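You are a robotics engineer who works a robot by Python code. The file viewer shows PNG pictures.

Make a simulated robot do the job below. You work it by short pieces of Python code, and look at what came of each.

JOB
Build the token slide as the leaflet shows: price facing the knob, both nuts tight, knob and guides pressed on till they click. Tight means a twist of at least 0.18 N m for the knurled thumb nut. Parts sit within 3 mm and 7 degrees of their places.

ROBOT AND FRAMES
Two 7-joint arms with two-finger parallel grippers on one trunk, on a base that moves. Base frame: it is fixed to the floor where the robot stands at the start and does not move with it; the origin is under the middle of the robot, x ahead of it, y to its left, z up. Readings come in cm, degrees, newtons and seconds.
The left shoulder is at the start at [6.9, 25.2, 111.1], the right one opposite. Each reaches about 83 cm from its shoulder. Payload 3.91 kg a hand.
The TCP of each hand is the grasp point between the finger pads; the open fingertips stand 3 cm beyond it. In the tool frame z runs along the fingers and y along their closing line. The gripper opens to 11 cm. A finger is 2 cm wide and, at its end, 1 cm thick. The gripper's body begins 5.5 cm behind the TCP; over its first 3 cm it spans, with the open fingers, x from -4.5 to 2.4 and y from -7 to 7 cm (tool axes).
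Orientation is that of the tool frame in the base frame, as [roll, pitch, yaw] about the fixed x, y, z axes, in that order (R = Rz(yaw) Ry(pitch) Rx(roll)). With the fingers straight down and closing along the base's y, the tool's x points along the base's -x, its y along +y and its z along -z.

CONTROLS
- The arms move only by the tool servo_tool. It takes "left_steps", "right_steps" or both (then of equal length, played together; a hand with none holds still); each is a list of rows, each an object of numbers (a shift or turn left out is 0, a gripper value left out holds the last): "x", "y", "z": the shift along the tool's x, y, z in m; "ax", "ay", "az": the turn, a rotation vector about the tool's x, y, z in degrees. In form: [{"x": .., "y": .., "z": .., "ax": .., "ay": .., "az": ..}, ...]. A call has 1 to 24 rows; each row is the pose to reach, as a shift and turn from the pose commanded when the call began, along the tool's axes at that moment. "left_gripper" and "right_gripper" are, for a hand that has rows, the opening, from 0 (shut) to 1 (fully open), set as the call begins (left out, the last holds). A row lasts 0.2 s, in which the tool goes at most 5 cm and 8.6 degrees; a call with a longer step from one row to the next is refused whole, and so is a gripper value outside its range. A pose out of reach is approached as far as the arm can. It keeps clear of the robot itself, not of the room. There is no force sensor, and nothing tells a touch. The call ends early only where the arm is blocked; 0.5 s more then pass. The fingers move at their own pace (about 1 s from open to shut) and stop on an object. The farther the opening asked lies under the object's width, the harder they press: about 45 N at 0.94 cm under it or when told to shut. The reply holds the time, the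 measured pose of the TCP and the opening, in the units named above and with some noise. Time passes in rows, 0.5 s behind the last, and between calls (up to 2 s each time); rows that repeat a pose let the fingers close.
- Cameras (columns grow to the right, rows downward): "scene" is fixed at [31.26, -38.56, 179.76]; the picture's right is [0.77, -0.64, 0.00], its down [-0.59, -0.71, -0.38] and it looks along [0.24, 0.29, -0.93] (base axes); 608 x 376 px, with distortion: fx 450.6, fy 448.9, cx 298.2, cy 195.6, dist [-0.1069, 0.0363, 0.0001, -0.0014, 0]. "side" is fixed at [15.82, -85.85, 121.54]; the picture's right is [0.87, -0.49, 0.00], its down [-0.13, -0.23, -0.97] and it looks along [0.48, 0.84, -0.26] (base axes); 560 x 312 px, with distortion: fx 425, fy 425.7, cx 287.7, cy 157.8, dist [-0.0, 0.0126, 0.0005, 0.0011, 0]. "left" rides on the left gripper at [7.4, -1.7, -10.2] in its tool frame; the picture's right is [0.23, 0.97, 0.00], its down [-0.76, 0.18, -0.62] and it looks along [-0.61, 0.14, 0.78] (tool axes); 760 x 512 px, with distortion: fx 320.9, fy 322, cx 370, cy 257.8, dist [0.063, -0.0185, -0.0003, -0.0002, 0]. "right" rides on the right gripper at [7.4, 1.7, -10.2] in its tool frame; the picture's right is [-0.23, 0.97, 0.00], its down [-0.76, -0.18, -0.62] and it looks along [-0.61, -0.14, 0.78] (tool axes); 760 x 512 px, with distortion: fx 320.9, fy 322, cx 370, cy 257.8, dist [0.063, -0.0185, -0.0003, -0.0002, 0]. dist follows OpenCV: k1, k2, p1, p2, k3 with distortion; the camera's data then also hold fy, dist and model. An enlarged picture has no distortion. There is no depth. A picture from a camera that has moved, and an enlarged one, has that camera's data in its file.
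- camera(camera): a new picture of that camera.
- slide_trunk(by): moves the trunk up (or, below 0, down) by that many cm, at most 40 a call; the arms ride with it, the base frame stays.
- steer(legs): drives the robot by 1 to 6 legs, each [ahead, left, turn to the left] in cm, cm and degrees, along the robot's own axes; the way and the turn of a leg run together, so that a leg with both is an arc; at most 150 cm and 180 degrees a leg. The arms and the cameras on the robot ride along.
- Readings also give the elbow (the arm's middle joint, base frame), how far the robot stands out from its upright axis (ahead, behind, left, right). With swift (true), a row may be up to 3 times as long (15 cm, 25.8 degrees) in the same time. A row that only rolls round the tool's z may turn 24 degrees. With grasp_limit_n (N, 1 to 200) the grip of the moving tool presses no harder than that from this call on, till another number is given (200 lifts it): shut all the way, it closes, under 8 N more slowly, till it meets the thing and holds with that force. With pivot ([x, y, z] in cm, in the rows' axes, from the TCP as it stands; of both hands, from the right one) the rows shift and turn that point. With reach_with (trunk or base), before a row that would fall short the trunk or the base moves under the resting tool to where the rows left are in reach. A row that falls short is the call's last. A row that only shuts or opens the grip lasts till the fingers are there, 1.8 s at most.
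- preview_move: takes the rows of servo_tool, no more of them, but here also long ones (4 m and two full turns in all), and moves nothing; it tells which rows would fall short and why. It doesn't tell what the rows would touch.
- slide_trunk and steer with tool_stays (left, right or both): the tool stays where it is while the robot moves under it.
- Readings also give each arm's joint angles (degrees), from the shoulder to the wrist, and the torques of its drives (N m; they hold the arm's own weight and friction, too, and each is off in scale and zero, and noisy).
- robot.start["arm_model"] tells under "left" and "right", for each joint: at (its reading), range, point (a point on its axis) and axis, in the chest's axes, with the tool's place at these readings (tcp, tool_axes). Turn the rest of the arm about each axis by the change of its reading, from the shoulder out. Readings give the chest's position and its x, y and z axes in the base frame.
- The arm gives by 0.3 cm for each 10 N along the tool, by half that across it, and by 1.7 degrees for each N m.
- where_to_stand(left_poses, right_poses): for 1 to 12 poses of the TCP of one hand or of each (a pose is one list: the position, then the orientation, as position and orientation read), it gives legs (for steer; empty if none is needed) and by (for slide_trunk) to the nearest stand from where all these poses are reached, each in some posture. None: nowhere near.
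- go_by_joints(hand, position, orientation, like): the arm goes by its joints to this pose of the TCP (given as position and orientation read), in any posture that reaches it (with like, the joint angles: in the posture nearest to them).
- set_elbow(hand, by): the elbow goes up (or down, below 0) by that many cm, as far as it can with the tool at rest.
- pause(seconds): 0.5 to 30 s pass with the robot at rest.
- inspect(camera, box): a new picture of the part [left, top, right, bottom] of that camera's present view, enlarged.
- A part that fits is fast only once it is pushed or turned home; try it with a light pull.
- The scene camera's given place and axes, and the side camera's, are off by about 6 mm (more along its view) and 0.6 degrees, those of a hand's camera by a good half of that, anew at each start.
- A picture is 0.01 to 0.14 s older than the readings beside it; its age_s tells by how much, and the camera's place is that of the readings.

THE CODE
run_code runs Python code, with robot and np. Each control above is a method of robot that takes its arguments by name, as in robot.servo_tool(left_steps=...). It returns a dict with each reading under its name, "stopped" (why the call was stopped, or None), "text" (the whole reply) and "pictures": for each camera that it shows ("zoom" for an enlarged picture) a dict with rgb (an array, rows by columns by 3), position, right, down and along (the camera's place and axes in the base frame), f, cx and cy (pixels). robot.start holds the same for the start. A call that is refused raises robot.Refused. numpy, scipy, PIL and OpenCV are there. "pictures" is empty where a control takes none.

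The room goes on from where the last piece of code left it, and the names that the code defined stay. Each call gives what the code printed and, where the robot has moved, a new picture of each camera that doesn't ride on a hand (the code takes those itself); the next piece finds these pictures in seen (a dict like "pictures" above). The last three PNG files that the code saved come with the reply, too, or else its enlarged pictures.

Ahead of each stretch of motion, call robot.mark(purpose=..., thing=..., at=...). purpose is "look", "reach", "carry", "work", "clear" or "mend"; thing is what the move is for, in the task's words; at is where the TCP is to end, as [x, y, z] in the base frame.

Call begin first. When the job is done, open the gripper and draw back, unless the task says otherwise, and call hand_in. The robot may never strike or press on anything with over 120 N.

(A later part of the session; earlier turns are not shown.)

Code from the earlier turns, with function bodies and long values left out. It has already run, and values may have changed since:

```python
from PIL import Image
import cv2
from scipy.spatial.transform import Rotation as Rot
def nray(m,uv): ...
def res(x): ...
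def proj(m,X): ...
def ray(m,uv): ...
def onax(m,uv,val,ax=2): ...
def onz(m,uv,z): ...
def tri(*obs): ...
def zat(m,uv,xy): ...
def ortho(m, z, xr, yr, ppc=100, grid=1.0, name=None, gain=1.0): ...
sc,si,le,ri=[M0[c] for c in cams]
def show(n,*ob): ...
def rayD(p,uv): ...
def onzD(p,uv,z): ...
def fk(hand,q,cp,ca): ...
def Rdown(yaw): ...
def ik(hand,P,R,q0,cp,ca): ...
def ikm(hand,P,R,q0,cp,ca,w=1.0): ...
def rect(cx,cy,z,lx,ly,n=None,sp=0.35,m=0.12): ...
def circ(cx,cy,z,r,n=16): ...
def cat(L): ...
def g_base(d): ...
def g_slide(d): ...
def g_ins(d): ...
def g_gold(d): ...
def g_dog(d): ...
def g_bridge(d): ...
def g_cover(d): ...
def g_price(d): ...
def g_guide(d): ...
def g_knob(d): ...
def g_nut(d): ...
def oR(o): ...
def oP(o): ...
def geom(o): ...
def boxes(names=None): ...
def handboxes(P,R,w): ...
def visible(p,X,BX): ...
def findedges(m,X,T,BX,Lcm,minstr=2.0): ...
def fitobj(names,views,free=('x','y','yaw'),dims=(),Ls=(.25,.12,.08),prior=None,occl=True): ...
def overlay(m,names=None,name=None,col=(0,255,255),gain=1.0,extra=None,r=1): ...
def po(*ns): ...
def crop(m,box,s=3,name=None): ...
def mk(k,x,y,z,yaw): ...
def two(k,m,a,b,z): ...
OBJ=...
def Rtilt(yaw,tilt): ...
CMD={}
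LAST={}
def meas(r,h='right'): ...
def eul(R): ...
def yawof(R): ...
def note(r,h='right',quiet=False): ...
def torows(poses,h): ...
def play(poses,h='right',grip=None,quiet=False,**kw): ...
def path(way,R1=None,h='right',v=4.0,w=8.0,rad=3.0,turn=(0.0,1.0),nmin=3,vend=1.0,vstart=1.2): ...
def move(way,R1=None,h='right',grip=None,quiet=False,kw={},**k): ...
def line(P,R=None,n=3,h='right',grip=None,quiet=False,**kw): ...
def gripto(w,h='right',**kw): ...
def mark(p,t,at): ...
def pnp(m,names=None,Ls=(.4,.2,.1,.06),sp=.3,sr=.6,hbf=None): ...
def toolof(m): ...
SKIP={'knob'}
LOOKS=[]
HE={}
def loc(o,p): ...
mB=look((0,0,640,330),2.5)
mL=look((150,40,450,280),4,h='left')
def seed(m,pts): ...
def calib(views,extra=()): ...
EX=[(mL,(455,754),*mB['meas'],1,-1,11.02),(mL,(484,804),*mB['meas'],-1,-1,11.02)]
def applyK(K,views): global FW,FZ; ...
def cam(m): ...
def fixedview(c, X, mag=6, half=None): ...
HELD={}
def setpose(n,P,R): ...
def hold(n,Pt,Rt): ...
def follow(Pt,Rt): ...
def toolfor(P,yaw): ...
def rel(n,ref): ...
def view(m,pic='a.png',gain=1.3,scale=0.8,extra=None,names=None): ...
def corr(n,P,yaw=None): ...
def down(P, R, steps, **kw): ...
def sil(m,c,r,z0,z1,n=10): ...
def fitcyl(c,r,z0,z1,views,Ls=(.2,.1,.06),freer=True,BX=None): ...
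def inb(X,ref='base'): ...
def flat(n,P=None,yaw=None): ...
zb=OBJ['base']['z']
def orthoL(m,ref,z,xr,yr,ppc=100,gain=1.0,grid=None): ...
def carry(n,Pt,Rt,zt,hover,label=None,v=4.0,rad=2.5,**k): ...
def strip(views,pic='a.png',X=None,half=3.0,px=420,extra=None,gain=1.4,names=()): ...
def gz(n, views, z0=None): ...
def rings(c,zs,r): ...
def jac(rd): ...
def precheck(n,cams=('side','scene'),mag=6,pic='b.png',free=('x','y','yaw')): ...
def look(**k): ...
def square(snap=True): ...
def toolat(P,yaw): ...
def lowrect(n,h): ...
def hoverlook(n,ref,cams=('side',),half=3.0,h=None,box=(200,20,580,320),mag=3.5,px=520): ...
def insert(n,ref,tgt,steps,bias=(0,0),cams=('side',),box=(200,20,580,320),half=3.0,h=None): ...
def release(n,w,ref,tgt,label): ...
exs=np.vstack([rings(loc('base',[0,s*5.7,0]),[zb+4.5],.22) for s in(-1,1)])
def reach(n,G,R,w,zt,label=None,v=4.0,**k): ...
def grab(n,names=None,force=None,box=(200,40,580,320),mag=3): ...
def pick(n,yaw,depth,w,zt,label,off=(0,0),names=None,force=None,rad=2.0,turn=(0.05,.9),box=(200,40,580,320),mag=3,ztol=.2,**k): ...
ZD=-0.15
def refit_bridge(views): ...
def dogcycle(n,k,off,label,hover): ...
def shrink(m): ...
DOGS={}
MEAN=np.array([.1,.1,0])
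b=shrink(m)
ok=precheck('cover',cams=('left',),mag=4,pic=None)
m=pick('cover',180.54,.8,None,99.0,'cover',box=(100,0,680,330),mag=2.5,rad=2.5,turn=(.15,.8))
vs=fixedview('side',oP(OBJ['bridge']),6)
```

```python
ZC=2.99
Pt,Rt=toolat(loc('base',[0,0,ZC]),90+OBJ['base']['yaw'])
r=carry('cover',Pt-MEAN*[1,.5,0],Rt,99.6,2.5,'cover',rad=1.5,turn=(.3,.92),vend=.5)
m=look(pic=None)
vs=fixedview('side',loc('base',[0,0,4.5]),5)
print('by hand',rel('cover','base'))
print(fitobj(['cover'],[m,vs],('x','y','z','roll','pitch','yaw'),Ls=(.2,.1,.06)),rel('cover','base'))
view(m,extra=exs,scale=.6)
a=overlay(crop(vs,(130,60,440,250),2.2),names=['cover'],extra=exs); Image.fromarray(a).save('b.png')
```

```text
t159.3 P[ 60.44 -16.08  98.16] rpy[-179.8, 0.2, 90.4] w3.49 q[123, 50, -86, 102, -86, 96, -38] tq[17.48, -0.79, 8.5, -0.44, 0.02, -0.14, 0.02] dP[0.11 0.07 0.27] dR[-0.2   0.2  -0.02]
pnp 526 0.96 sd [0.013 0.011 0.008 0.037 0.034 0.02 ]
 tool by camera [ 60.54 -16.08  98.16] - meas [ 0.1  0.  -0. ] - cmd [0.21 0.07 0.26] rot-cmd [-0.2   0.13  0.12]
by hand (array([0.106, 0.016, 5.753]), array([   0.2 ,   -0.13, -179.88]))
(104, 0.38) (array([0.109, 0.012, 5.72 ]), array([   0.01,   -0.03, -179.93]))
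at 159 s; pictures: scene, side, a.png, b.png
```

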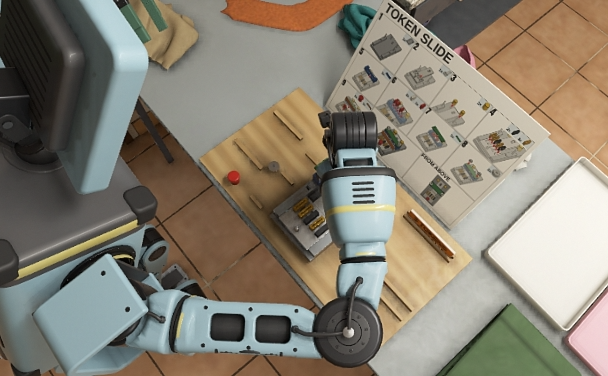

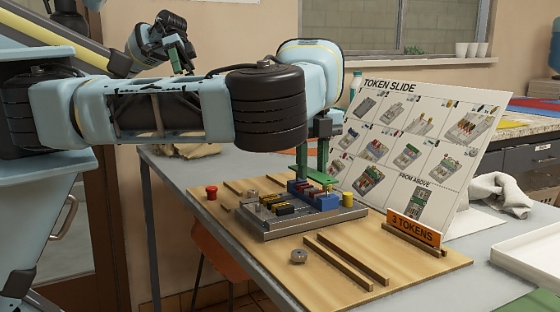

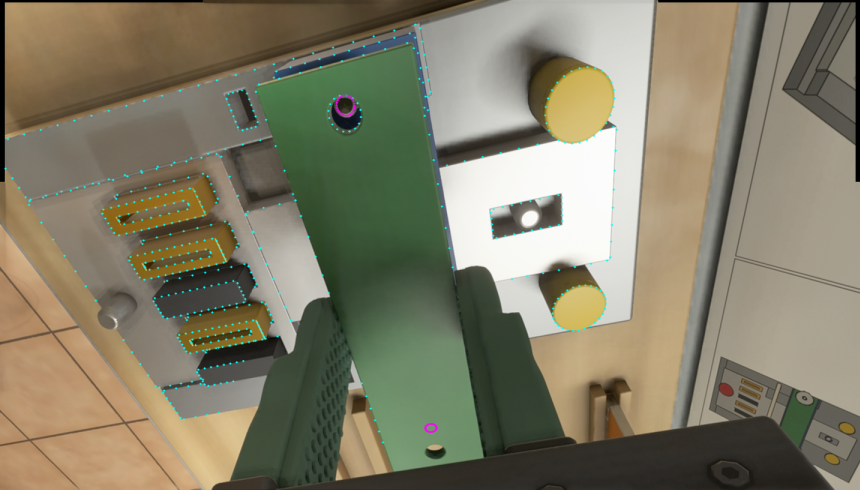

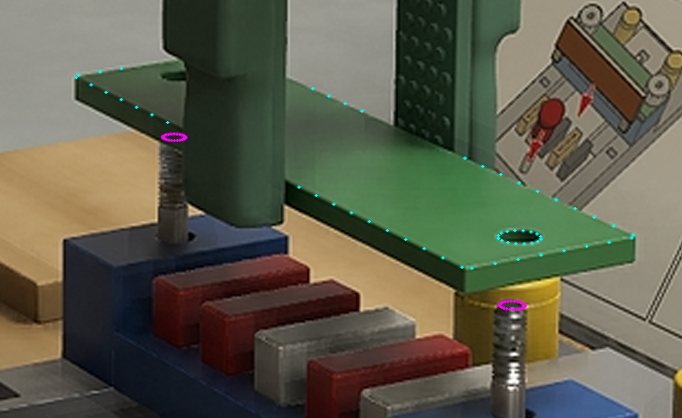

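```python
ZC=2.9; hold('cover',*toolof(m))
Pt,Rt=corr('cover',loc('base',[0,0,ZC]),OBJ['base']['yaw']); Pt=Pt+[.01,0,0]
r=down(Pt,Rt,[2.6,2.3,2.0,1.7,1.45])
m=look(pic=None); print(rel('cover','base'))
if rel('cover','base')[0][2]<ZC+1.7:
    r=down(Pt,Rt,[.95,.5,.15,-.1])
    m=look(pic=None); print(rel('cover','base'))
vs=fixedview('side',loc('base',[0,0,3]),6); view(m,scale=.5); view(vs,'b.png',scale=1.2,names=['cover'])
```

```text
held cover [-0.01 -0.02  2.34] [ -0.18   0.1  -90.05]
t160.6 P[ 60.35 -16.03  96.54] rpy[-179.8, 0.2, 90.4] w3.49 q[121, 50, -87, 102, -87, 95, -38] tq[17.32, -0.47, 8.71, 0.32, 0.02, -0.15, 0.08] dP[0.12 0.13 0.02] dR[-0.2   0.2   0.05]
pnp 503 0.94 sd [0.011 0.01  0.007 0.036 0.031 0.018]
 tool by camera [ 60.41 -16.07  96.67] - meas [ 0.06 -0.04  0.13] - cmd [0.17 0.09 0.15] rot-cmd [-0.18  0.16  0.2 ]
(array([-0.03 ,  0.02 ,  4.234]), array([  -0.01,   -0.06, -179.92]))
t161.5 P[ 60.34 -15.98  95.28] rpy[-179.8, 0.1, 90.5] w3.49 q[120, 50, -87, 102, -88, 94, -38] tq[14.78, -0.83, 6.06, -0.53, -0.5, -0.16, 0.11] dP[0.11 0.18 0.31] dR[-0.1   0.2   0.15]
pnp 487 0.91 sd [0.011 0.01  0.007 0.035 0.033 0.016]
 tool by camera [ 60.41 -15.97  95.41] - meas [0.07 0.01 0.13] - cmd [0.18 0.2  0.44] rot-cmd [-0.12  0.17  0.25]
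(array([-0.024,  0.125,  2.978]), array([  -0.07,   -0.07, -179.87]))
at 162 s; pictures: scene, side, a.png, b.png
```

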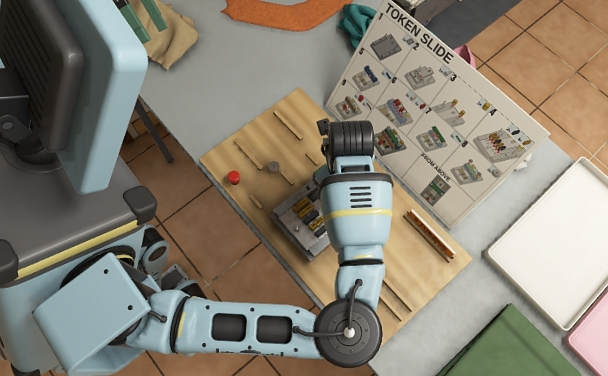

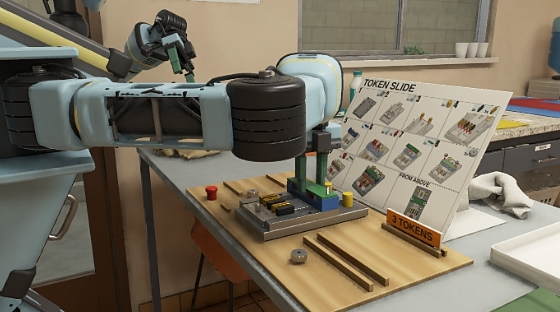

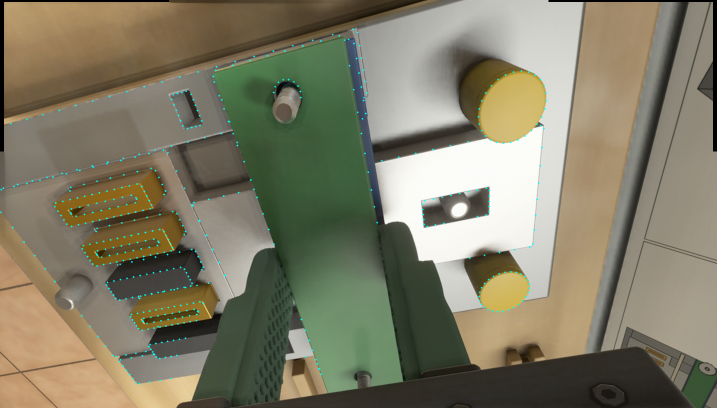

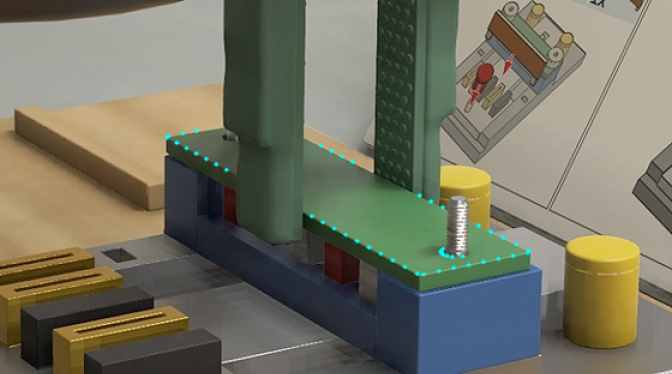

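```python
release('cover',4.2,'base',[0,.08,2.95],'cover')
vs=fixedview('side',loc('base',[0,0,3]),6)
m=look(pic=None,names=['base','slide','guideL','guideR','gold1','gold3','gold2'])
print(fitobj(['cover'],[m,vs],('x','y','z','roll','pitch','yaw'),Ls=(.2,.1,.06)),rel('cover','base')); flat('cover')
a=ortho(mB,87.5,(49,59),(-8,4),45); b=ortho(sc,87.5,(49,59),(-8,4),45)
c=crop(vs,(330,130,450,250),3.75)['rgb']
Image.fromarray(np.hstack([a,b,c])).save('a.png')
print(precheck('nutL',cams=('side','scene'),pic=None,free=('x','y')))
```

```text
pnp 399 0.89 sd [0.011 0.01  0.007 0.035 0.032 0.017]
 tool by camera [ 60.5  -16.03  95.1 ] - meas [ 0.17 -0.01  0.1 ] - cmd [0.26 0.13 0.12] rot-cmd [-0.1   0.23  0.25]
(112, 0.29) (array([-0.029,  0.087,  2.956]), array([ 0.05,  0.16, -0.01]))
precheck nutL (97, 0.68) moved [-0.    0.05  0.  ] 0.0
True
at 162 s; pictures: scene, side, a.png
```

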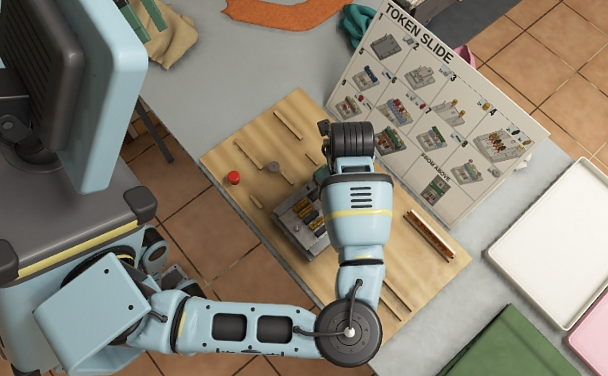

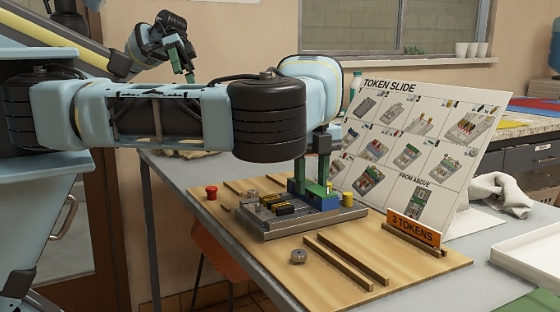

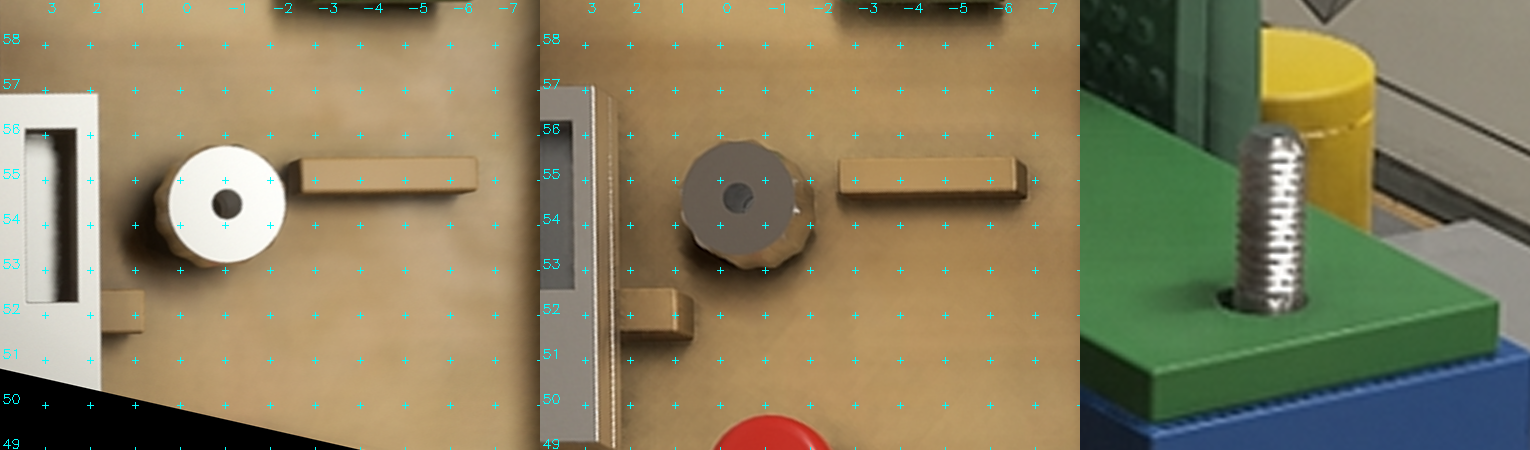

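```python
GOOD=[m for m in LOOKS if m.get('cam')=='right' and 'cov' in m and np.sqrt(np.diag(m['cov']))[:3].max()<.02 and 'cmd' in m and m['cmd'] is not None and np.linalg.norm(m['cmd'][0]-m['meas'][0])<.35]
print(len(GOOD))
E=np.array([np.r_[yawof(m['meas'][1]),toolof(m)[0]-m['meas'][0],np.degrees(Rot.from_matrix(toolof(m)[1]@m['meas'][1].T).as_rotvec())] for m in GOOD])
for lo,hi in((80,100),(170,190)):
    k=(E[:,0]>lo)&(E[:,0]<hi); print(lo,k.sum(),E[k,1:].mean(0).round(3),E[k,1:].std(0).round(3))
K2=calib(GOOD+[ri,le,mL],EX)
print(K2[3]['right'][1]-HE['right'][1],np.degrees(Rot.from_matrix(HE['right'][0].T@K2[3]['right'][0]).as_rotvec()))
Rn,pn=K2[3]['right']; Ro,po_=HE['right']
for X in ([0,0,1.8],[0,0,0]): print(X,'->',(Rn@(Ro.T@(np.array(X)-po_))+pn).round(3))
```

```text
34
80 20 [ 0.086  0.044  0.105 -0.092  0.004  0.091] [0.055 0.05  0.046 0.132 0.077 0.07 ]
170 14 [-0.045 -0.045  0.114  0.092  0.108  0.091] [0.061 0.07  0.076 0.129 0.132 0.05 ]
x [-0.104  0.017 -0.075 -0.082 -0.046  0.033 -0.024  0.198  0.029  0.025 -0.096  0.177 -0.22   0.079 -0.39  -0.027  0.36  -0.028  0.011  0.978  2.981]
sd [0.087 0.018 0.018 0.046 0.012 0.013 0.042 0.012 0.012 0.041 0.021 0.035 0.039 0.056 0.056 0.065 0.071 0.074 0.074 0.01  0.037]
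res [ 0.  -1.1  0.2  0.1  1.6 -0.1 -1.2 -0.   1.1  2.2  0.9  0.1 -0.3 -0.1  1.6 -0.3  2.9  0.1 -2.  -1.6 -1.2 -0.1 -1.   0.3 -0.7 -2.2  1.   0.8  0.2 -0.2 -0.8
  2.2 -1.   1.2  1.1  0.2  0.4  0.6  1.7  2.2  1.5  0.5 -1.4 -1.8  0.5  1.7  0.9  0.   0.7 -1.5 -1.   1.5  1.1  0.4 -1.3  0.4  1.  -1.1 -0.  -0.7 -0.5 -1.
 -2.5 -0.9 -0.3 -0.2 -1.5 -0.8 -0.5 -0.5 -2.5  1.3  1.7  0.9  2.3 -1.7  2.2 -0.4 -0.1  0.6  0.1 -1.5  1.4 -0.7 -0.   0.9  0.3 -3.4  1.7  1.1  1.6  1.2  0.6
 -1.8  0.1 -1.1  1.8  0.4 -0.9 -0.1  2.1 -1.5 -1.3  0.7 -0.2  2.   0.3  0.4  1.1 -0.6  0.7  1.7 -0.   0.8  1.   0.  -0.4 -0.7 -0.4  0.6 -0.5 -0.5  0.1 -0.8
 -0.3  0.6  1.4  0.7  0.8  0.7  0.2 -0.1  1.3  1.2 -0.   0.1 -0.   0.1 -0.8 -0.2 -1.  -0.8  0.2 -0.3  0.2  0.7  0.7 -1.8  0.7 -1.5 -0.4  0.6  1.4 -0.8  0.5
 -0.3 -0.4 -0.3  0.2 -1.4 -1.1  0.3  0.8 -0.2  1.3  0.6  0.9 -0.2 -0.9 -0.  -0.5  0.4 -0.4 -0.3  0.3 -0.5  0.2 -1.2 -0.7  0.4  0.4  2.5 -0.3 -2.3 -0.6  0.4
  0.7 -0.5 -1.7  0.6 -0.6  0.6 -0.1 -1.2  0.5  0.8 -0.3  0.7  1.8 -0.7 -0.   0.5  0.3  0.1 -0.1  1.  -2.5 -1.1 -1.2 -1.1  1.  -0.7 -0.6  0.4 -1.8 -0.4 -0.7
  1.  -0.1  0.9  1.9 -1.3  1.7  0.3  2.1  0.7 -1.8  0.8 -1.8  0.6 -0.8  1.6 -0.3  1.2]
[ 0.061 -0.013 -0.059] [-0.018  0.073  0.051]
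[0, 0, 1.8] -> [0.053 0.005 1.739]
[0, 0, 0] -> [ 0.054  0.002 -0.061]
at 162 s; pictures: none, as the robot has not moved
```

```python
HE['right']=K2[3]['right']
G=oP(OBJ['nutL'])+[0,0,2.0]
P0=CMD['right'][0]; mark('reach','left nut',G)
r=move([[P0[0],P0[1],99.2],[G[0],G[1],99.2],G+[0,0,1.4]],Rdown(135),rad=2.5,turn=(.2,.8),vend=.4)
def nutlook(n,box=(250,90,500,300),mag=4):
    m=look(pic=None,box=(130,0,630,320),mag=3,names=[a for a in OBJ if a not in SKIP and a!=n])
    print(fitobj([n],[m],('x','y'),Ls=(.25,.1,.06))); po(n); Pc,Rc=toolof(m); d=oP(OBJ[n])-Pc; print('nut-tool',d.round(3),'in tool',(Rc.T@d).round(3))
    return m,d
m,d=nutlook('nutL'); view(m,scale=.55)
```

```text
t164.8 P[54.33 -0.83 91.67] rpy[-179.8, 0.2, 134.8] w4.18 q[117, 32, -89, 111, -91, 91, -56] tq[17.73, 0.02, 8.38, 0.74, 0.05, -0.14, 0.09] dP[-0.07 -0.04 -0.04] dR[-0.28  0.   -0.2 ]
pnp 18 0.22 sd [0.033 0.078 0.072 0.083 0.08  0.079]
 tool by camera [54.49 -0.85 91.8 ] - meas [ 0.16 -0.02  0.13] - cmd [ 0.09 -0.06  0.09] rot-cmd [-0.3   0.01 -0.19]
(50, 0.41)
nutL {'x': 54.41, 'y': -0.803, 'z': 88.312, 'yaw': 0.1}
nut-tool [-0.077  0.045 -3.492] in tool [ 0.099 -0.009  3.492]
at 165 s; pictures: scene, side, a.png
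```

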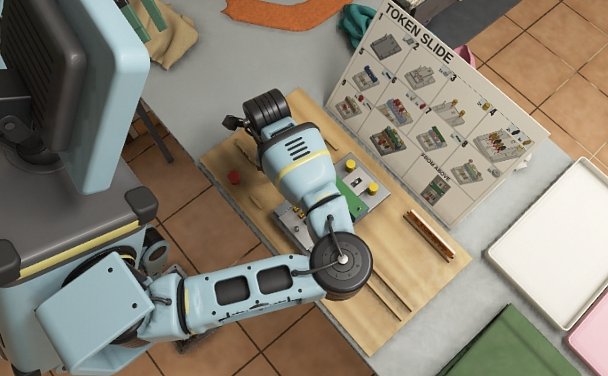

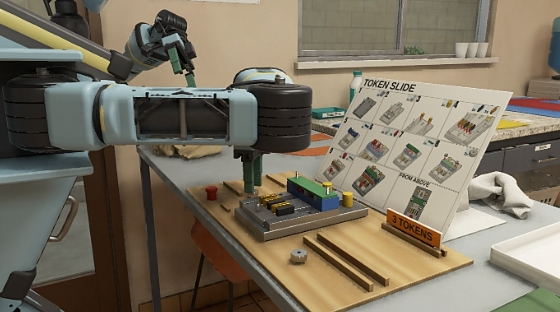

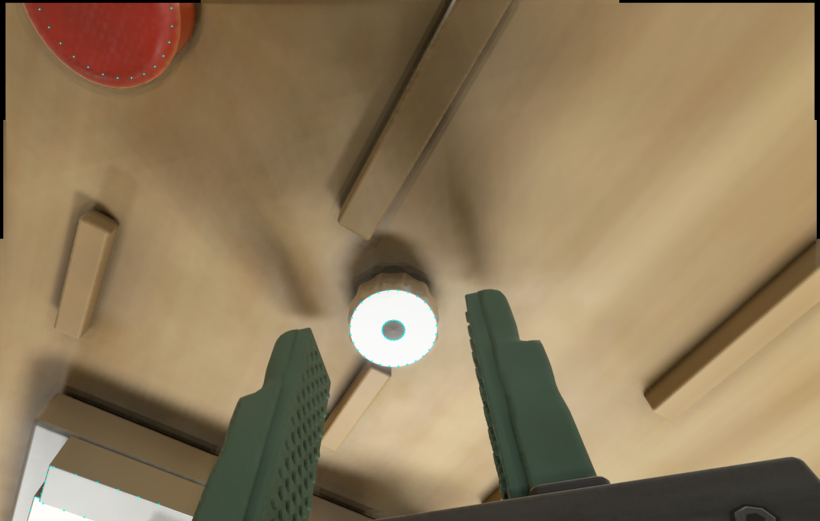

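```python
Pc,Rc=toolof(m); z0=dict(OBJ['nutL'])
print(fitobj(['nutL'],[m],('x','y','z'),Ls=(.1,.06)),(Rc.T@(oP(OBJ['nutL'])-Pc)).round(3)); OBJ['nutL'].update(z0)
G=CMD['right'][0]+[d[0],d[1],-1.45]
r=play([(G+[0,0,s],CMD['right'][1]) for s in (1.1,.55,.15,0)])
r=gripto(0)
m,d=nutlook('nutL'); hold('nutL',*toolof(m)); square(False); view(m,scale=.45)
```

```text
(51, 0.09) [0.145 0.001 3.406]
t166.0 P[54.43 -0.67 90.23] rpy[-179.8, 0.2, 134.8] w4.18 q[116, 32, -90, 111, -93, 90, -56] tq[17.63, -0.73, 8.32, 0.53, 0.02, -0.11, 0.05] dP[ 0.11  0.08 -0.03] dR[-0.28  0.   -0.2 ]
t166.8 P[54.43 -0.66 90.22] rpy[-179.8, 0.2, 134.8] w2.52 q[116, 32, -90, 111, -93, 90, -56] tq[17.84, -0.32, 8.45, 0.75, 0.13, -0.07, 0.05] dP[ 0.11  0.09 -0.04] dR[-0.28  0.   -0.2 ]
pnp 4 0.2 sd [0.031 0.094 0.069 0.083 0.077 0.081]
 tool by camera [54.4  -0.74 90.3 ] - meas [-0.03 -0.08  0.08] - cmd [0.07 0.01 0.04] rot-cmd [-0.3  -0.   -0.19]
(41, 0.26)
nutL {'x': 54.405, 'y': -0.803, 'z': 88.312, 'yaw': 0.1}
nut-tool [ 0.009 -0.064 -1.988] in tool [-0.045 -0.031  1.988]
held nutL [-0.04 -0.03  1.99] [ 0.3 -0.  45.3]
at 167 s; pictures: scene, side, a.png
```

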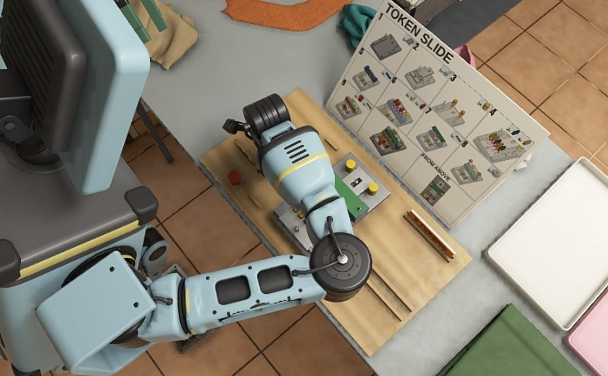

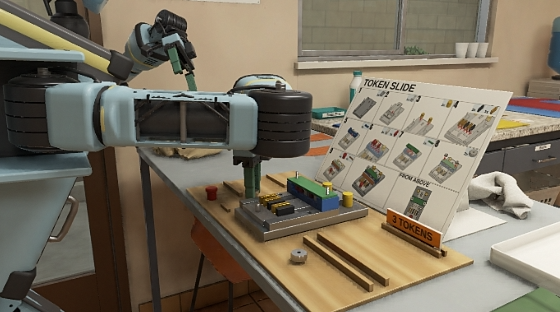

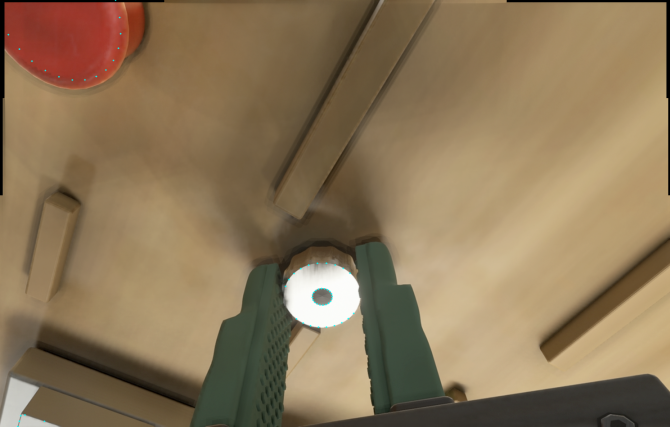

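```python
HELD['p']=np.array([-.02,-.02,1.96])
Pt,Rt=toolat(loc('base',[0,5.7,4.5+1.63]),211)
r=carry('nutL',Pt,Rt,100.0,.5,'left nut',rad=1.5,turn=(.12,.9),vend=.5)
def nuthover(n,s):
    m=look(pic=None); X=loc('base',[0,s*5.7,4.5])
    vs=fixedview('side',X,6); vl=fixedview('left',X,6)
    print('by hand',rel(n,'base'))
    print(fitobj([n],[m,vs],('x','y','z'),Ls=(.12,.06)),rel(n,'base'))
    Pc,Rc=toolof(m); print('in tool',(Rc.T@(oP(OBJ[n])-Pc)).round(3))
    e=np.vstack([rings(X,[zb+4.5],.22),rings(X,[zb+3.0],.3),rings(oP(OBJ[n]),[OBJ[n]['z']-1.63],.75)])
    strip([m,vs,vl],X=X+[0,0,.3],half=2.4,px=450,names=[n],extra=e); return m
m=nuthover('nutL',1)
```

```text
t169.8 P[ 60.4  -10.41  98.66] rpy[-179.9, 0.0, -149.3] w2.52 q[121, 42, -82, 101, -87, 99, -151] tq[18.57, -0.6, 8.52, 0.28, 0.08, -0.07, 0.1] dP[ 0.06 -0.01 -0.03] dR[-0.09 -0.05 -0.3 ]
pnp 278 0.84 sd [0.014 0.028 0.012 0.051 0.07  0.039]
 tool by camera [ 60.38 -10.4   98.76] - meas [-0.02  0.01  0.1 ] - cmd [0.04 0.   0.07] rot-cmd [-0.11 -0.29 -0.26]
by hand (array([0.052, 5.696, 6.702]), array([-0.31,  0.04, 75.61]))
(74, 0.26) (array([0.091, 5.702, 6.661]), array([-0.31,  0.04, 75.61]))
in tool [-0.056 -0.034  2.   ]
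at 170 s; pictures: scene, side, a.png
```

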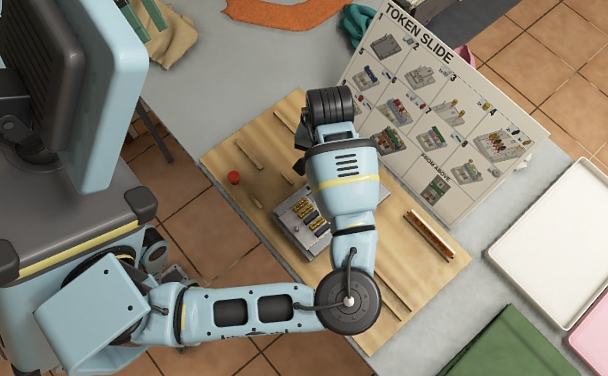

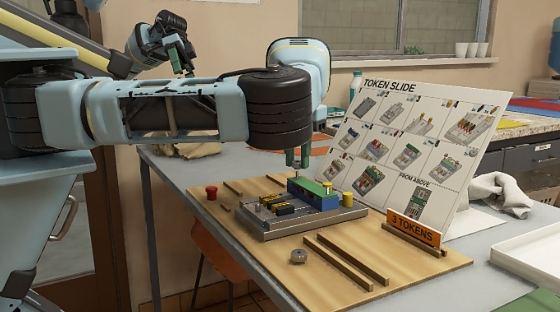

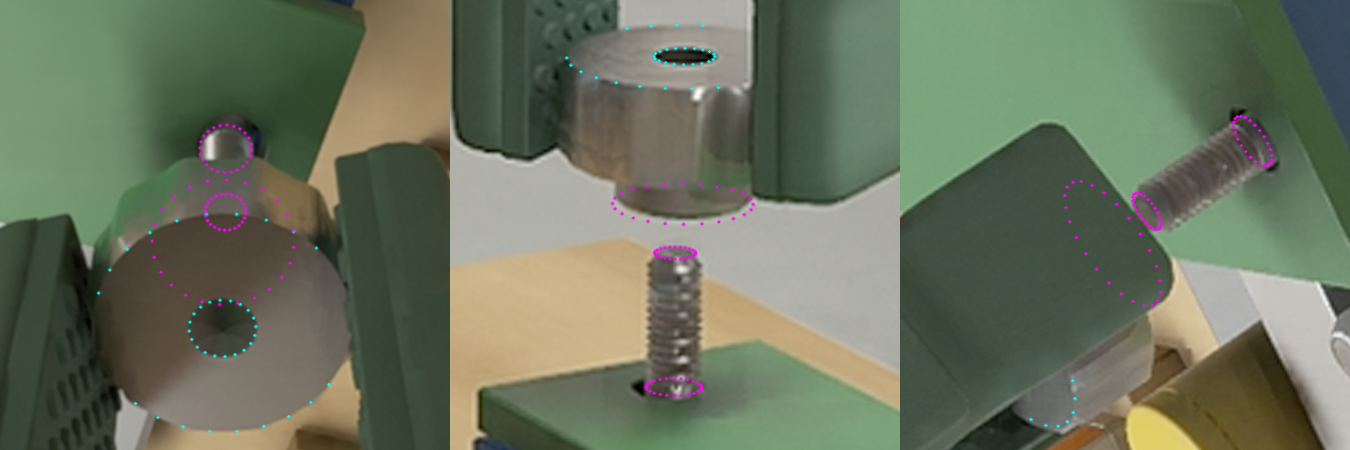

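```python
hold('nutL',*toolof(m))
Pt,Rt=corr('nutL',loc('base',[0,5.7,4.5+1.6]))
r=down(Pt,Rt,[.4,.15,-.1,-.35,-.55])
def nutz(n,s,pic='a.png'):
    X=loc('base',[0,s*5.7,4.5]); vs=fixedview('side',X,6)
    m=look(pic=None); print('by hand',rel(n,'base'))
    e=np.vstack([rings(X,[zb+4.5],.22),rings(X,[zb+2.96],.75)])
    strip([m,vs],pic,X=X+[0,0,-.3],half=2.2,px=420,names=[n],extra=e); return m
m=nutz('nutL',1)
```

```text
held nutL [-0.06 -0.03  2.  ] [-0.   0.  45.3]
t171.1 P[ 60.28 -10.29  97.7 ] rpy[-179.9, 0.0, -149.3] w2.52 q[120, 42, -82, 102, -88, 98, -151] tq[18.27, 0.17, 8.54, 0.14, 0.03, -0.09, 0.08] dP[0.03 0.11 0.12] dR[-0.09 -0.05 -0.3 ]
pnp 264 0.87 sd [0.013 0.03  0.013 0.051 0.079 0.045]
 tool by camera [ 60.32 -10.43  97.71] - meas [ 0.04 -0.14  0.01] - cmd [ 0.07 -0.02  0.13] rot-cmd [-0.33 -0.24 -0.31]
by hand (array([0.025, 5.669, 5.609]), array([-0.32,  0.26, 75.56]))
at 171 s; pictures: scene, side, a.png
```

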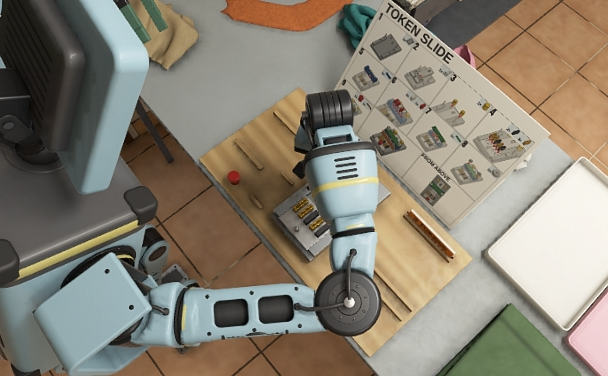

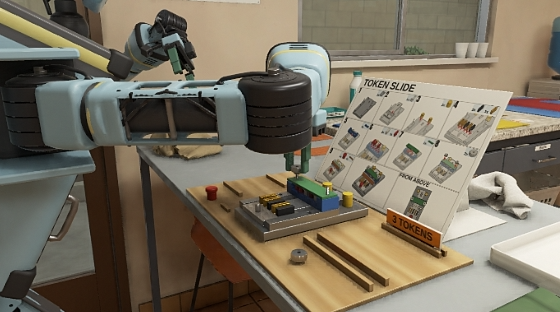

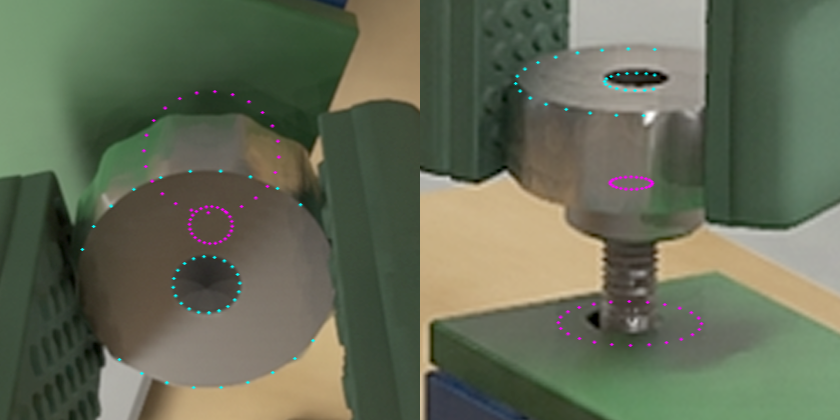

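```python
r=down(Pt,Rt,[-.8,-1.05,-1.2])
m=nutz('nutL',1)
```

```text
t172.0 P[ 60.3  -10.38  97.05] rpy[-179.9, 0.0, -149.3] w2.52 q[119, 42, -83, 102, -88, 97, -151] tq[16.78, -0.19, 7.98, 0.43, -0.01, -0.25, 0.11] dP[0.05 0.02 0.12] dR[-0.09 -0.05 -0.3 ]
pnp 256 0.9 sd [0.012 0.03  0.013 0.052 0.08  0.046]
 tool by camera [ 60.29 -10.39  97.08] - meas [-0.01 -0.01  0.03] - cmd [0.04 0.01 0.15] rot-cmd [-0.17 -0.27 -0.24]
by hand (array([-0.001,  5.707,  4.981]), array([-0.3 ,  0.1 , 75.63]))
at 172 s; pictures: scene, side, a.png
```

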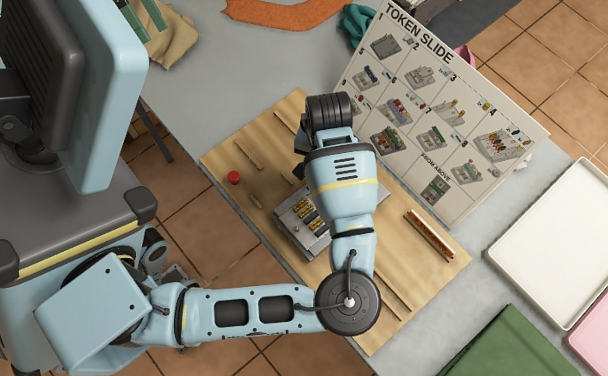

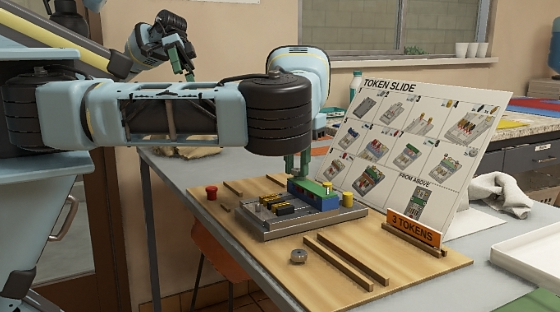

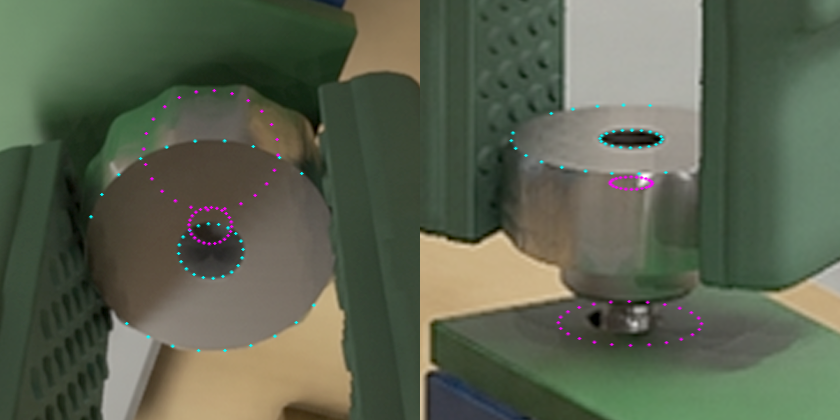

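```python
def roll(deg,dz=0,step=20,grip=None,quiet=False,shift=(0,0),**kw):
    P,R=CMD['right']; P=P+[shift[0],shift[1],dz]; sg=np.sign(deg); A=[]; a=0
    first=min(abs(deg),8 if (dz or any(shift)) else 12); a=first; A.append(a)
    rest=abs(deg)-first
    if rest>0:
        n=int(np.ceil(rest/step)); A+=list(first+rest*np.arange(1,n+1)/n)
    return play([(P,R@Rot.from_euler('z',sg*a,degrees=True).as_matrix()) for a in A],grip=grip,quiet=quiet,**kw)
def nuth(n,s,pic='a.png',prev=[]):
    X=loc('base',[0,s*5.7,4.5]); vs=fixedview('side',X,6); vl=fixedview('left',X,6)
    flat(n,loc('base',[0,s*5.7,OBJ[n]['z']-zb])); 
    q=fitobj([n],[vs],('z',),Ls=(.25,.1,.06)); print('nut top',q,round(OBJ[n]['z']-zb,3),'tq7',LAST['right_joint torques'][6],'j7',LAST['right_joint angles'][6])
    e=rings(X,[zb+2.96],.75); strip([vs,vl],pic,X=X+[0,0,-.5],half=2.2,px=360,names=[n],extra=e)
HELD.clear(); mark('work','left nut',CMD['right'][0])
nuth('nutL',1)
r=roll(120,dz=-.2)
nuth('nutL',1)
```

```text
nut top (34, 0.21) 4.982 tq7 0.11 j7 -151.1
t173.8 P[ 60.31 -10.35  97.01] rpy[-179.9, 0.0, 91.3] w2.52 q[121, 42, -85, 102, -87, 96, -32] tq[16.11, -1.1, 7.34, 0.87, 0.85, -0.24, 0.1] dP[0.06 0.05 0.28] dR[-0.   0.1  0.3]
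nut top (33, 0.23) 4.953 tq7 0.1 j7 -31.7
at 174 s; pictures: scene, side, a.png
```

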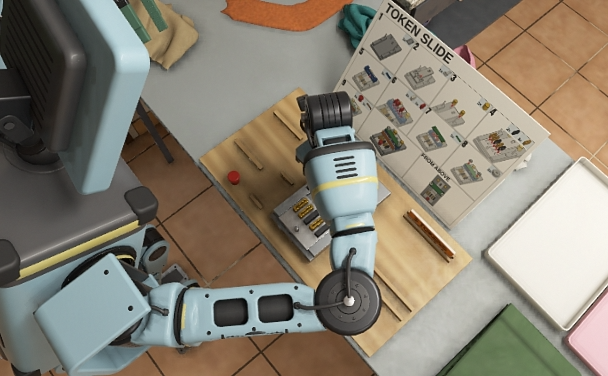

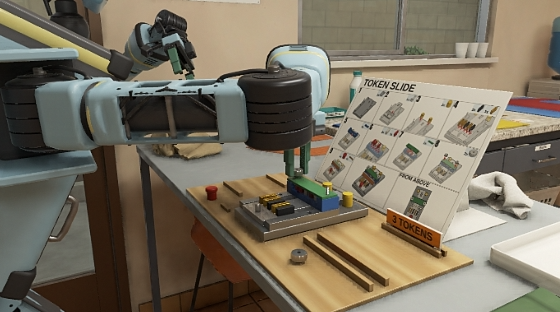

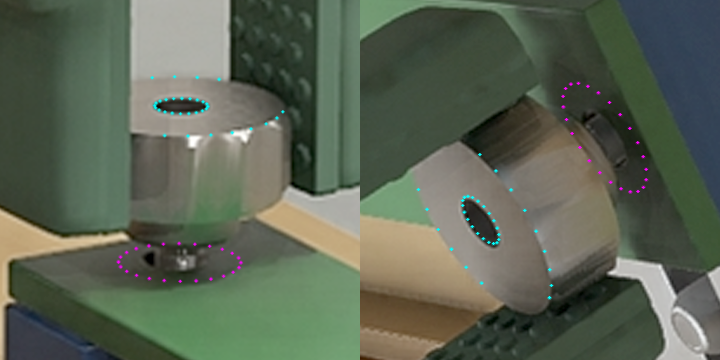

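```python
r=roll(196,step=23)
nuth('nutL',1)
m=look(pic='b.png',scale=.45,names=[a for a in OBJ if a not in SKIP and a!='nutL']); Pc,Rc=toolof(m); print('tool rel stud',((Pc-loc('base',[0,5.7,0]))).round(3))
```

```text
t176.0 P[ 60.33 -10.42  96.98] rpy[-180.0, 0.0, -104.8] w2.52 q[124, 42, -88, 102, -86, 94, 164] tq[16.75, -0.89, 7.55, 0.12, 0.18, 0.04, 0.12] dP[ 0.08 -0.02  0.25] dR[-0.  -0.   0.2]
nut top (35, 0.26) 4.899 tq7 0.12 j7 164.5
pnp 338 0.89 sd [0.01  0.018 0.005 0.059 0.029 0.02 ]
 tool by camera [ 60.3  -10.41  96.99] - meas [-0.03  0.01  0.01] - cmd [ 0.05 -0.    0.26] rot-cmd [-0.16 -0.46  0.18]
tool rel stud [-0.065 -0.     6.89 ]
at 176 s; pictures: scene, side, a.png, b.png
```

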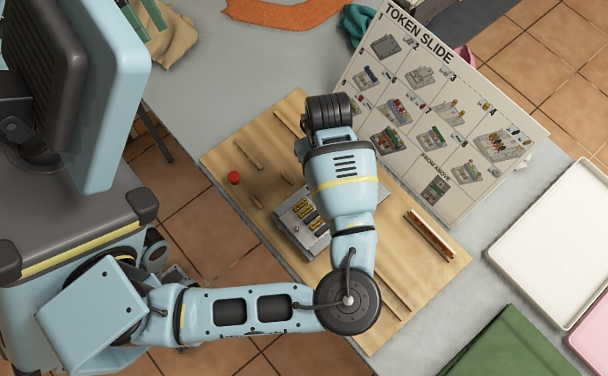

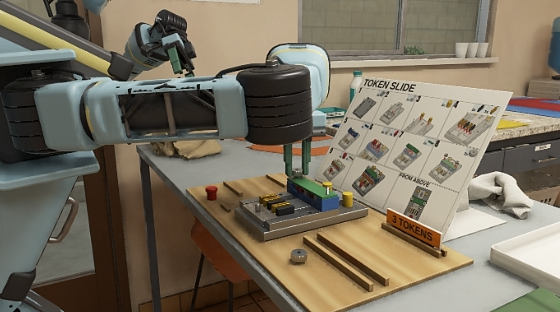

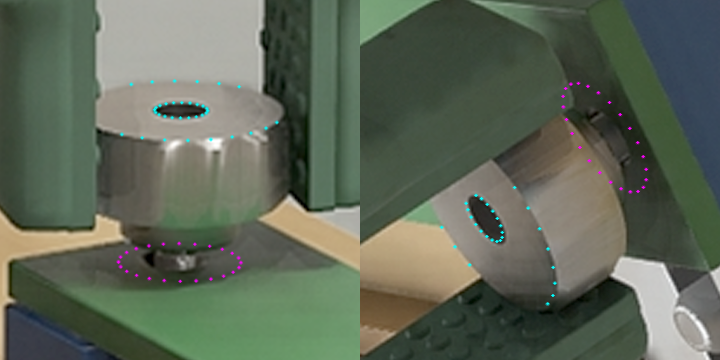

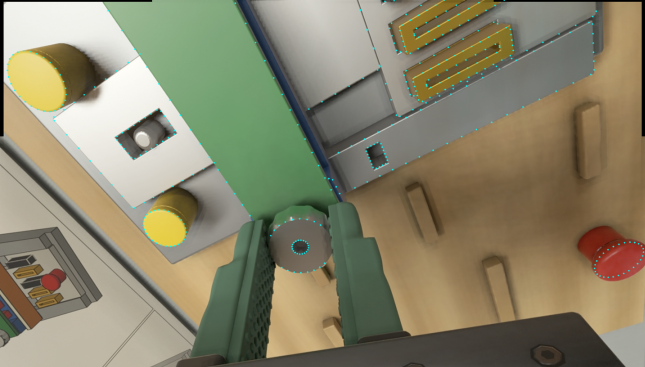

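```python
def back(to=-163):
    gripto(3.5,quiet=True)
    r=roll(to-LAST['right_joint angles'][6],step=23.5,quiet=True)
    r=gripto(0); return r
for i in range(3):
    back()
    r=roll(165-LAST['right_joint angles'][6],step=23)
    nuth('nutL',1)
    if r['stopped'] or LAST['right_joint torques'][6]>.2: break
```

```text
t180.6 P[ 60.35 -10.41  96.75] rpy[179.8, 0.1, -137.2] w2.55 q[118, 42, -82, 102, -89, 97, -163] tq[18.47, -0.01, 8.56, 0.24, 0.04, -0.09, 0.08] dP[ 0.1  -0.01  0.02] dR[0.21 0.06 0.2 ]
t184.0 P[ 60.29 -10.48  96.61] rpy[179.9, -0.2, -105.5] w2.55 q[124, 42, -89, 102, -85, 94, 165] tq[18.76, -1.55, 9.52, 0.46, 0.48, -0.15, 0.03] dP[ 0.04 -0.08 -0.12] dR[-0.17  0.15 -0.  ]
nut top (34, 0.13) 4.805 tq7 0.03 j7 165.1
t188.6 P[ 60.32 -10.47  96.78] rpy[179.7, 0.0, -137.4] w2.54 q[120, 42, -84, 102, -87, 97, -163] tq[18.54, 0.15, 8.51, -0.31, -0.32, 0.03, 0.07] dP[ 0.07 -0.07  0.05] dR[0.22 0.2  0.1 ]
t192.0 P[ 60.23 -10.44  96.72] rpy[179.8, 0.2, -105.6] w2.54 q[124, 43, -89, 102, -85, 94, 165] tq[19.08, 0.39, 9.08, -1.06, -0.08, 0.46, 0.04] dP[-0.02 -0.04 -0.01] dR[0.25 0.14 0.  ]
nut top (37, 0.19) 4.714 tq7 0.04 j7 165.0
t196.6 P[ 60.35 -10.32  96.8 ] rpy[179.7, 0.3, -137.6] w2.55 q[120, 42, -83, 102, -88, 97, -163] tq[18.42, -0.62, 8.49, 0.27, 0.21, -0.15, 0.1] dP[0.1  0.08 0.07] dR[ 0.42 -0.02  0.1 ]
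t200.5 P[ 60.22 -10.35  96.65] rpy[180.0, 0.2, -105.3] w2.55 q[122, 42, -87, 102, -86, 94, 165] tq[21.0, 0.81, 10.14, 0.11, 0.25, 0.5, 0.02] dP[-0.03  0.05 -0.08] dR[ 0.19 -0.05  0.1 ]
nut top (37, 0.28) 4.624 tq7 0.02 j7 164.7
at 201 s; pictures: scene, side, a.png
```

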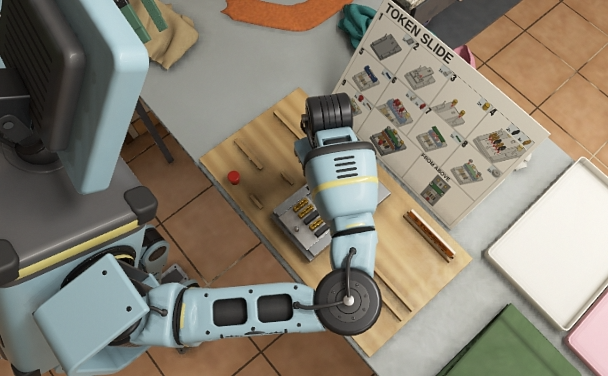

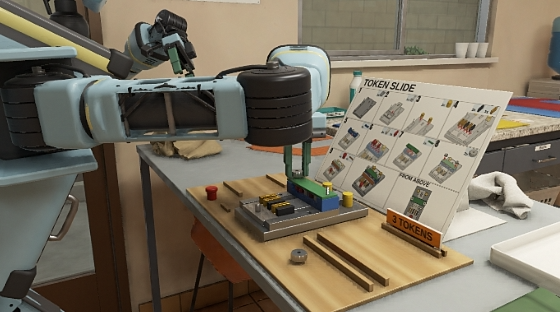

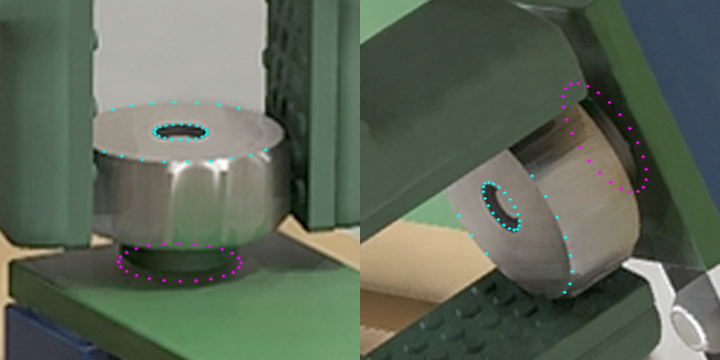

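```python
gripto(3.5,quiet=True); r=roll(-163-LAST['right_joint angles'][6],step=23.5,quiet=True); r=gripto(0)
def tq(): return LAST['right_joint torques'][6]
def lag(): return round(float(np.degrees(Rot.from_matrix(meas(LAST)[1]@CMD['right'][1].T).as_rotvec())[2]),2)
r=roll(130,step=20,quiet=True); print('j7',LAST['right_joint angles'][6],'tq',tq(),'lag',lag())
while tq()<.17 and LAST['right_joint angles'][6]<148 and not r['stopped']:
    r=play([(CMD['right'][0],CMD['right'][1]@Rot.from_euler('z',18,degrees=True).as_matrix())],quiet=True); print('j7',LAST['right_joint angles'][6],'tq',tq(),'lag',lag(),'w',LAST['right_gripper_width'])
nuth('nutL',1)
```

```text
t206.2 P[ 60.3  -10.49  96.84] rpy[179.8, 0.0, -137.4] w2.57 q[119, 42, -83, 102, -88, 97, -163] tq[18.32, -0.86, 8.39, 0.5, 0.25, -0.12, 0.1] dP[ 0.05 -0.09  0.11] dR[0.15 0.13 0.3 ]
j7 -32.3 tq 0.13 lag -0.1
j7 -14.7 tq 0.19 lag 0.1 w 2.57
nut top (37, 0.25) 4.581 tq7 0.19 j7 -14.7
at 209 s; pictures: scene, side, a.png
```

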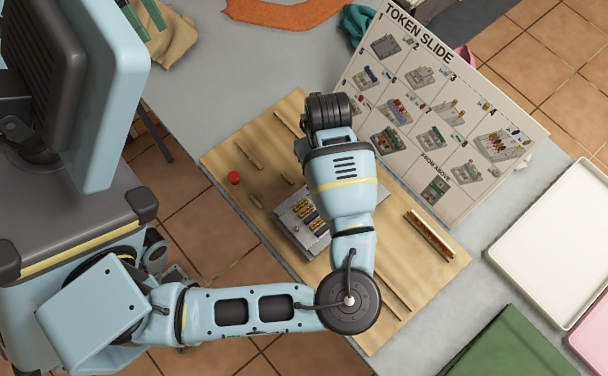

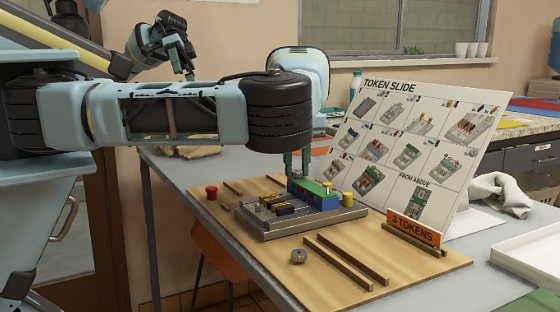

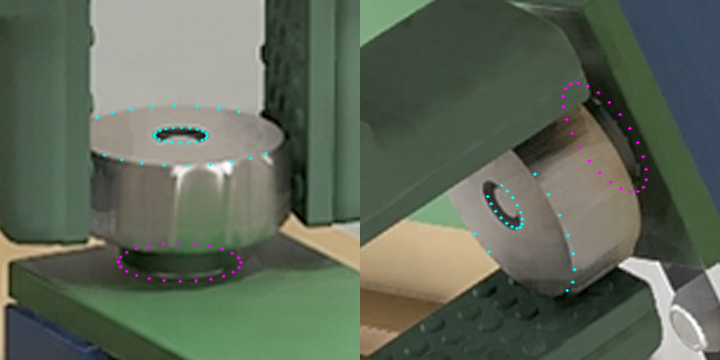

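```python
def step(a):
    r=play([(CMD['right'][0],CMD['right'][1]@Rot.from_euler('z',a,degrees=True).as_matrix())],quiet=True); print('j7',LAST['right_joint angles'][6],'tq',tq(),'lag',lag(),'w',LAST['right_gripper_width']); return r
for i in range(5):
    r=step(12)
    if tq()>=.34 or r['stopped']: break
nuth('nutL',1)
```

```text
j7 -2.9 tq 0.34 lag 0.3 w 2.57
nut top (42, 0.25) 4.579 tq7 0.34 j7 -2.9
at 209 s; pictures: scene, side, a.png
```

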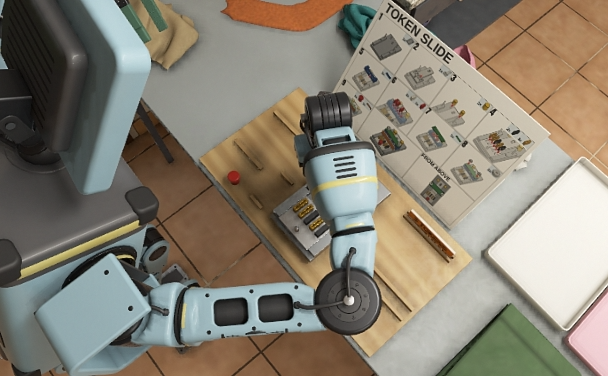

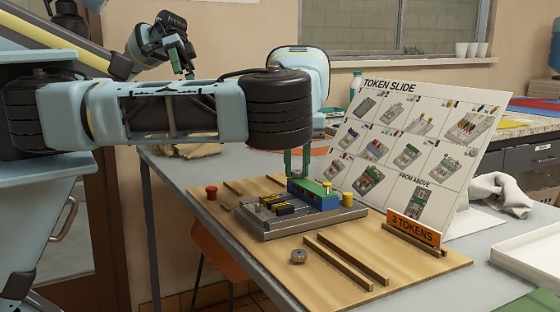

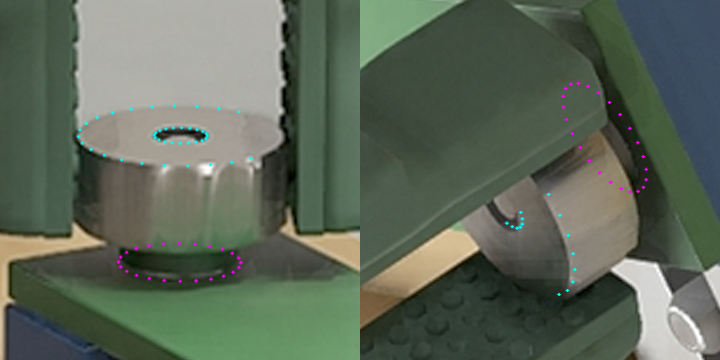

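```python
r=step(6)
flat('nutL',loc('base',[0,5.7,4.58]))
vs=fixedview('side',loc('base',[-3,0,0]),3.2); b0=dict(OBJ['base'])
print(fitobj(['base'],[vs],('x','y','yaw'),Ls=(.15,.06))); po('base'); OBJ['base'].update(b0); po('base')
print(precheck('nutR',cams=('side','scene'),pic='a.png',free=('x','y')))
```

```text
j7 3.0 tq 0.4 lag 0.5 w 2.58
(115, 0.49)
base {'x': 60.38, 'y': -16.084, 'z': 90.1, 'yaw': 0.368}
base {'x': 60.41, 'y': -16.107, 'z': 90.1, 'yaw': 0.424}
precheck nutR (83, 0.34) moved [-0.03 -0.    0.  ] 0.0
True
at 210 s; pictures: scene, side, a.png
```

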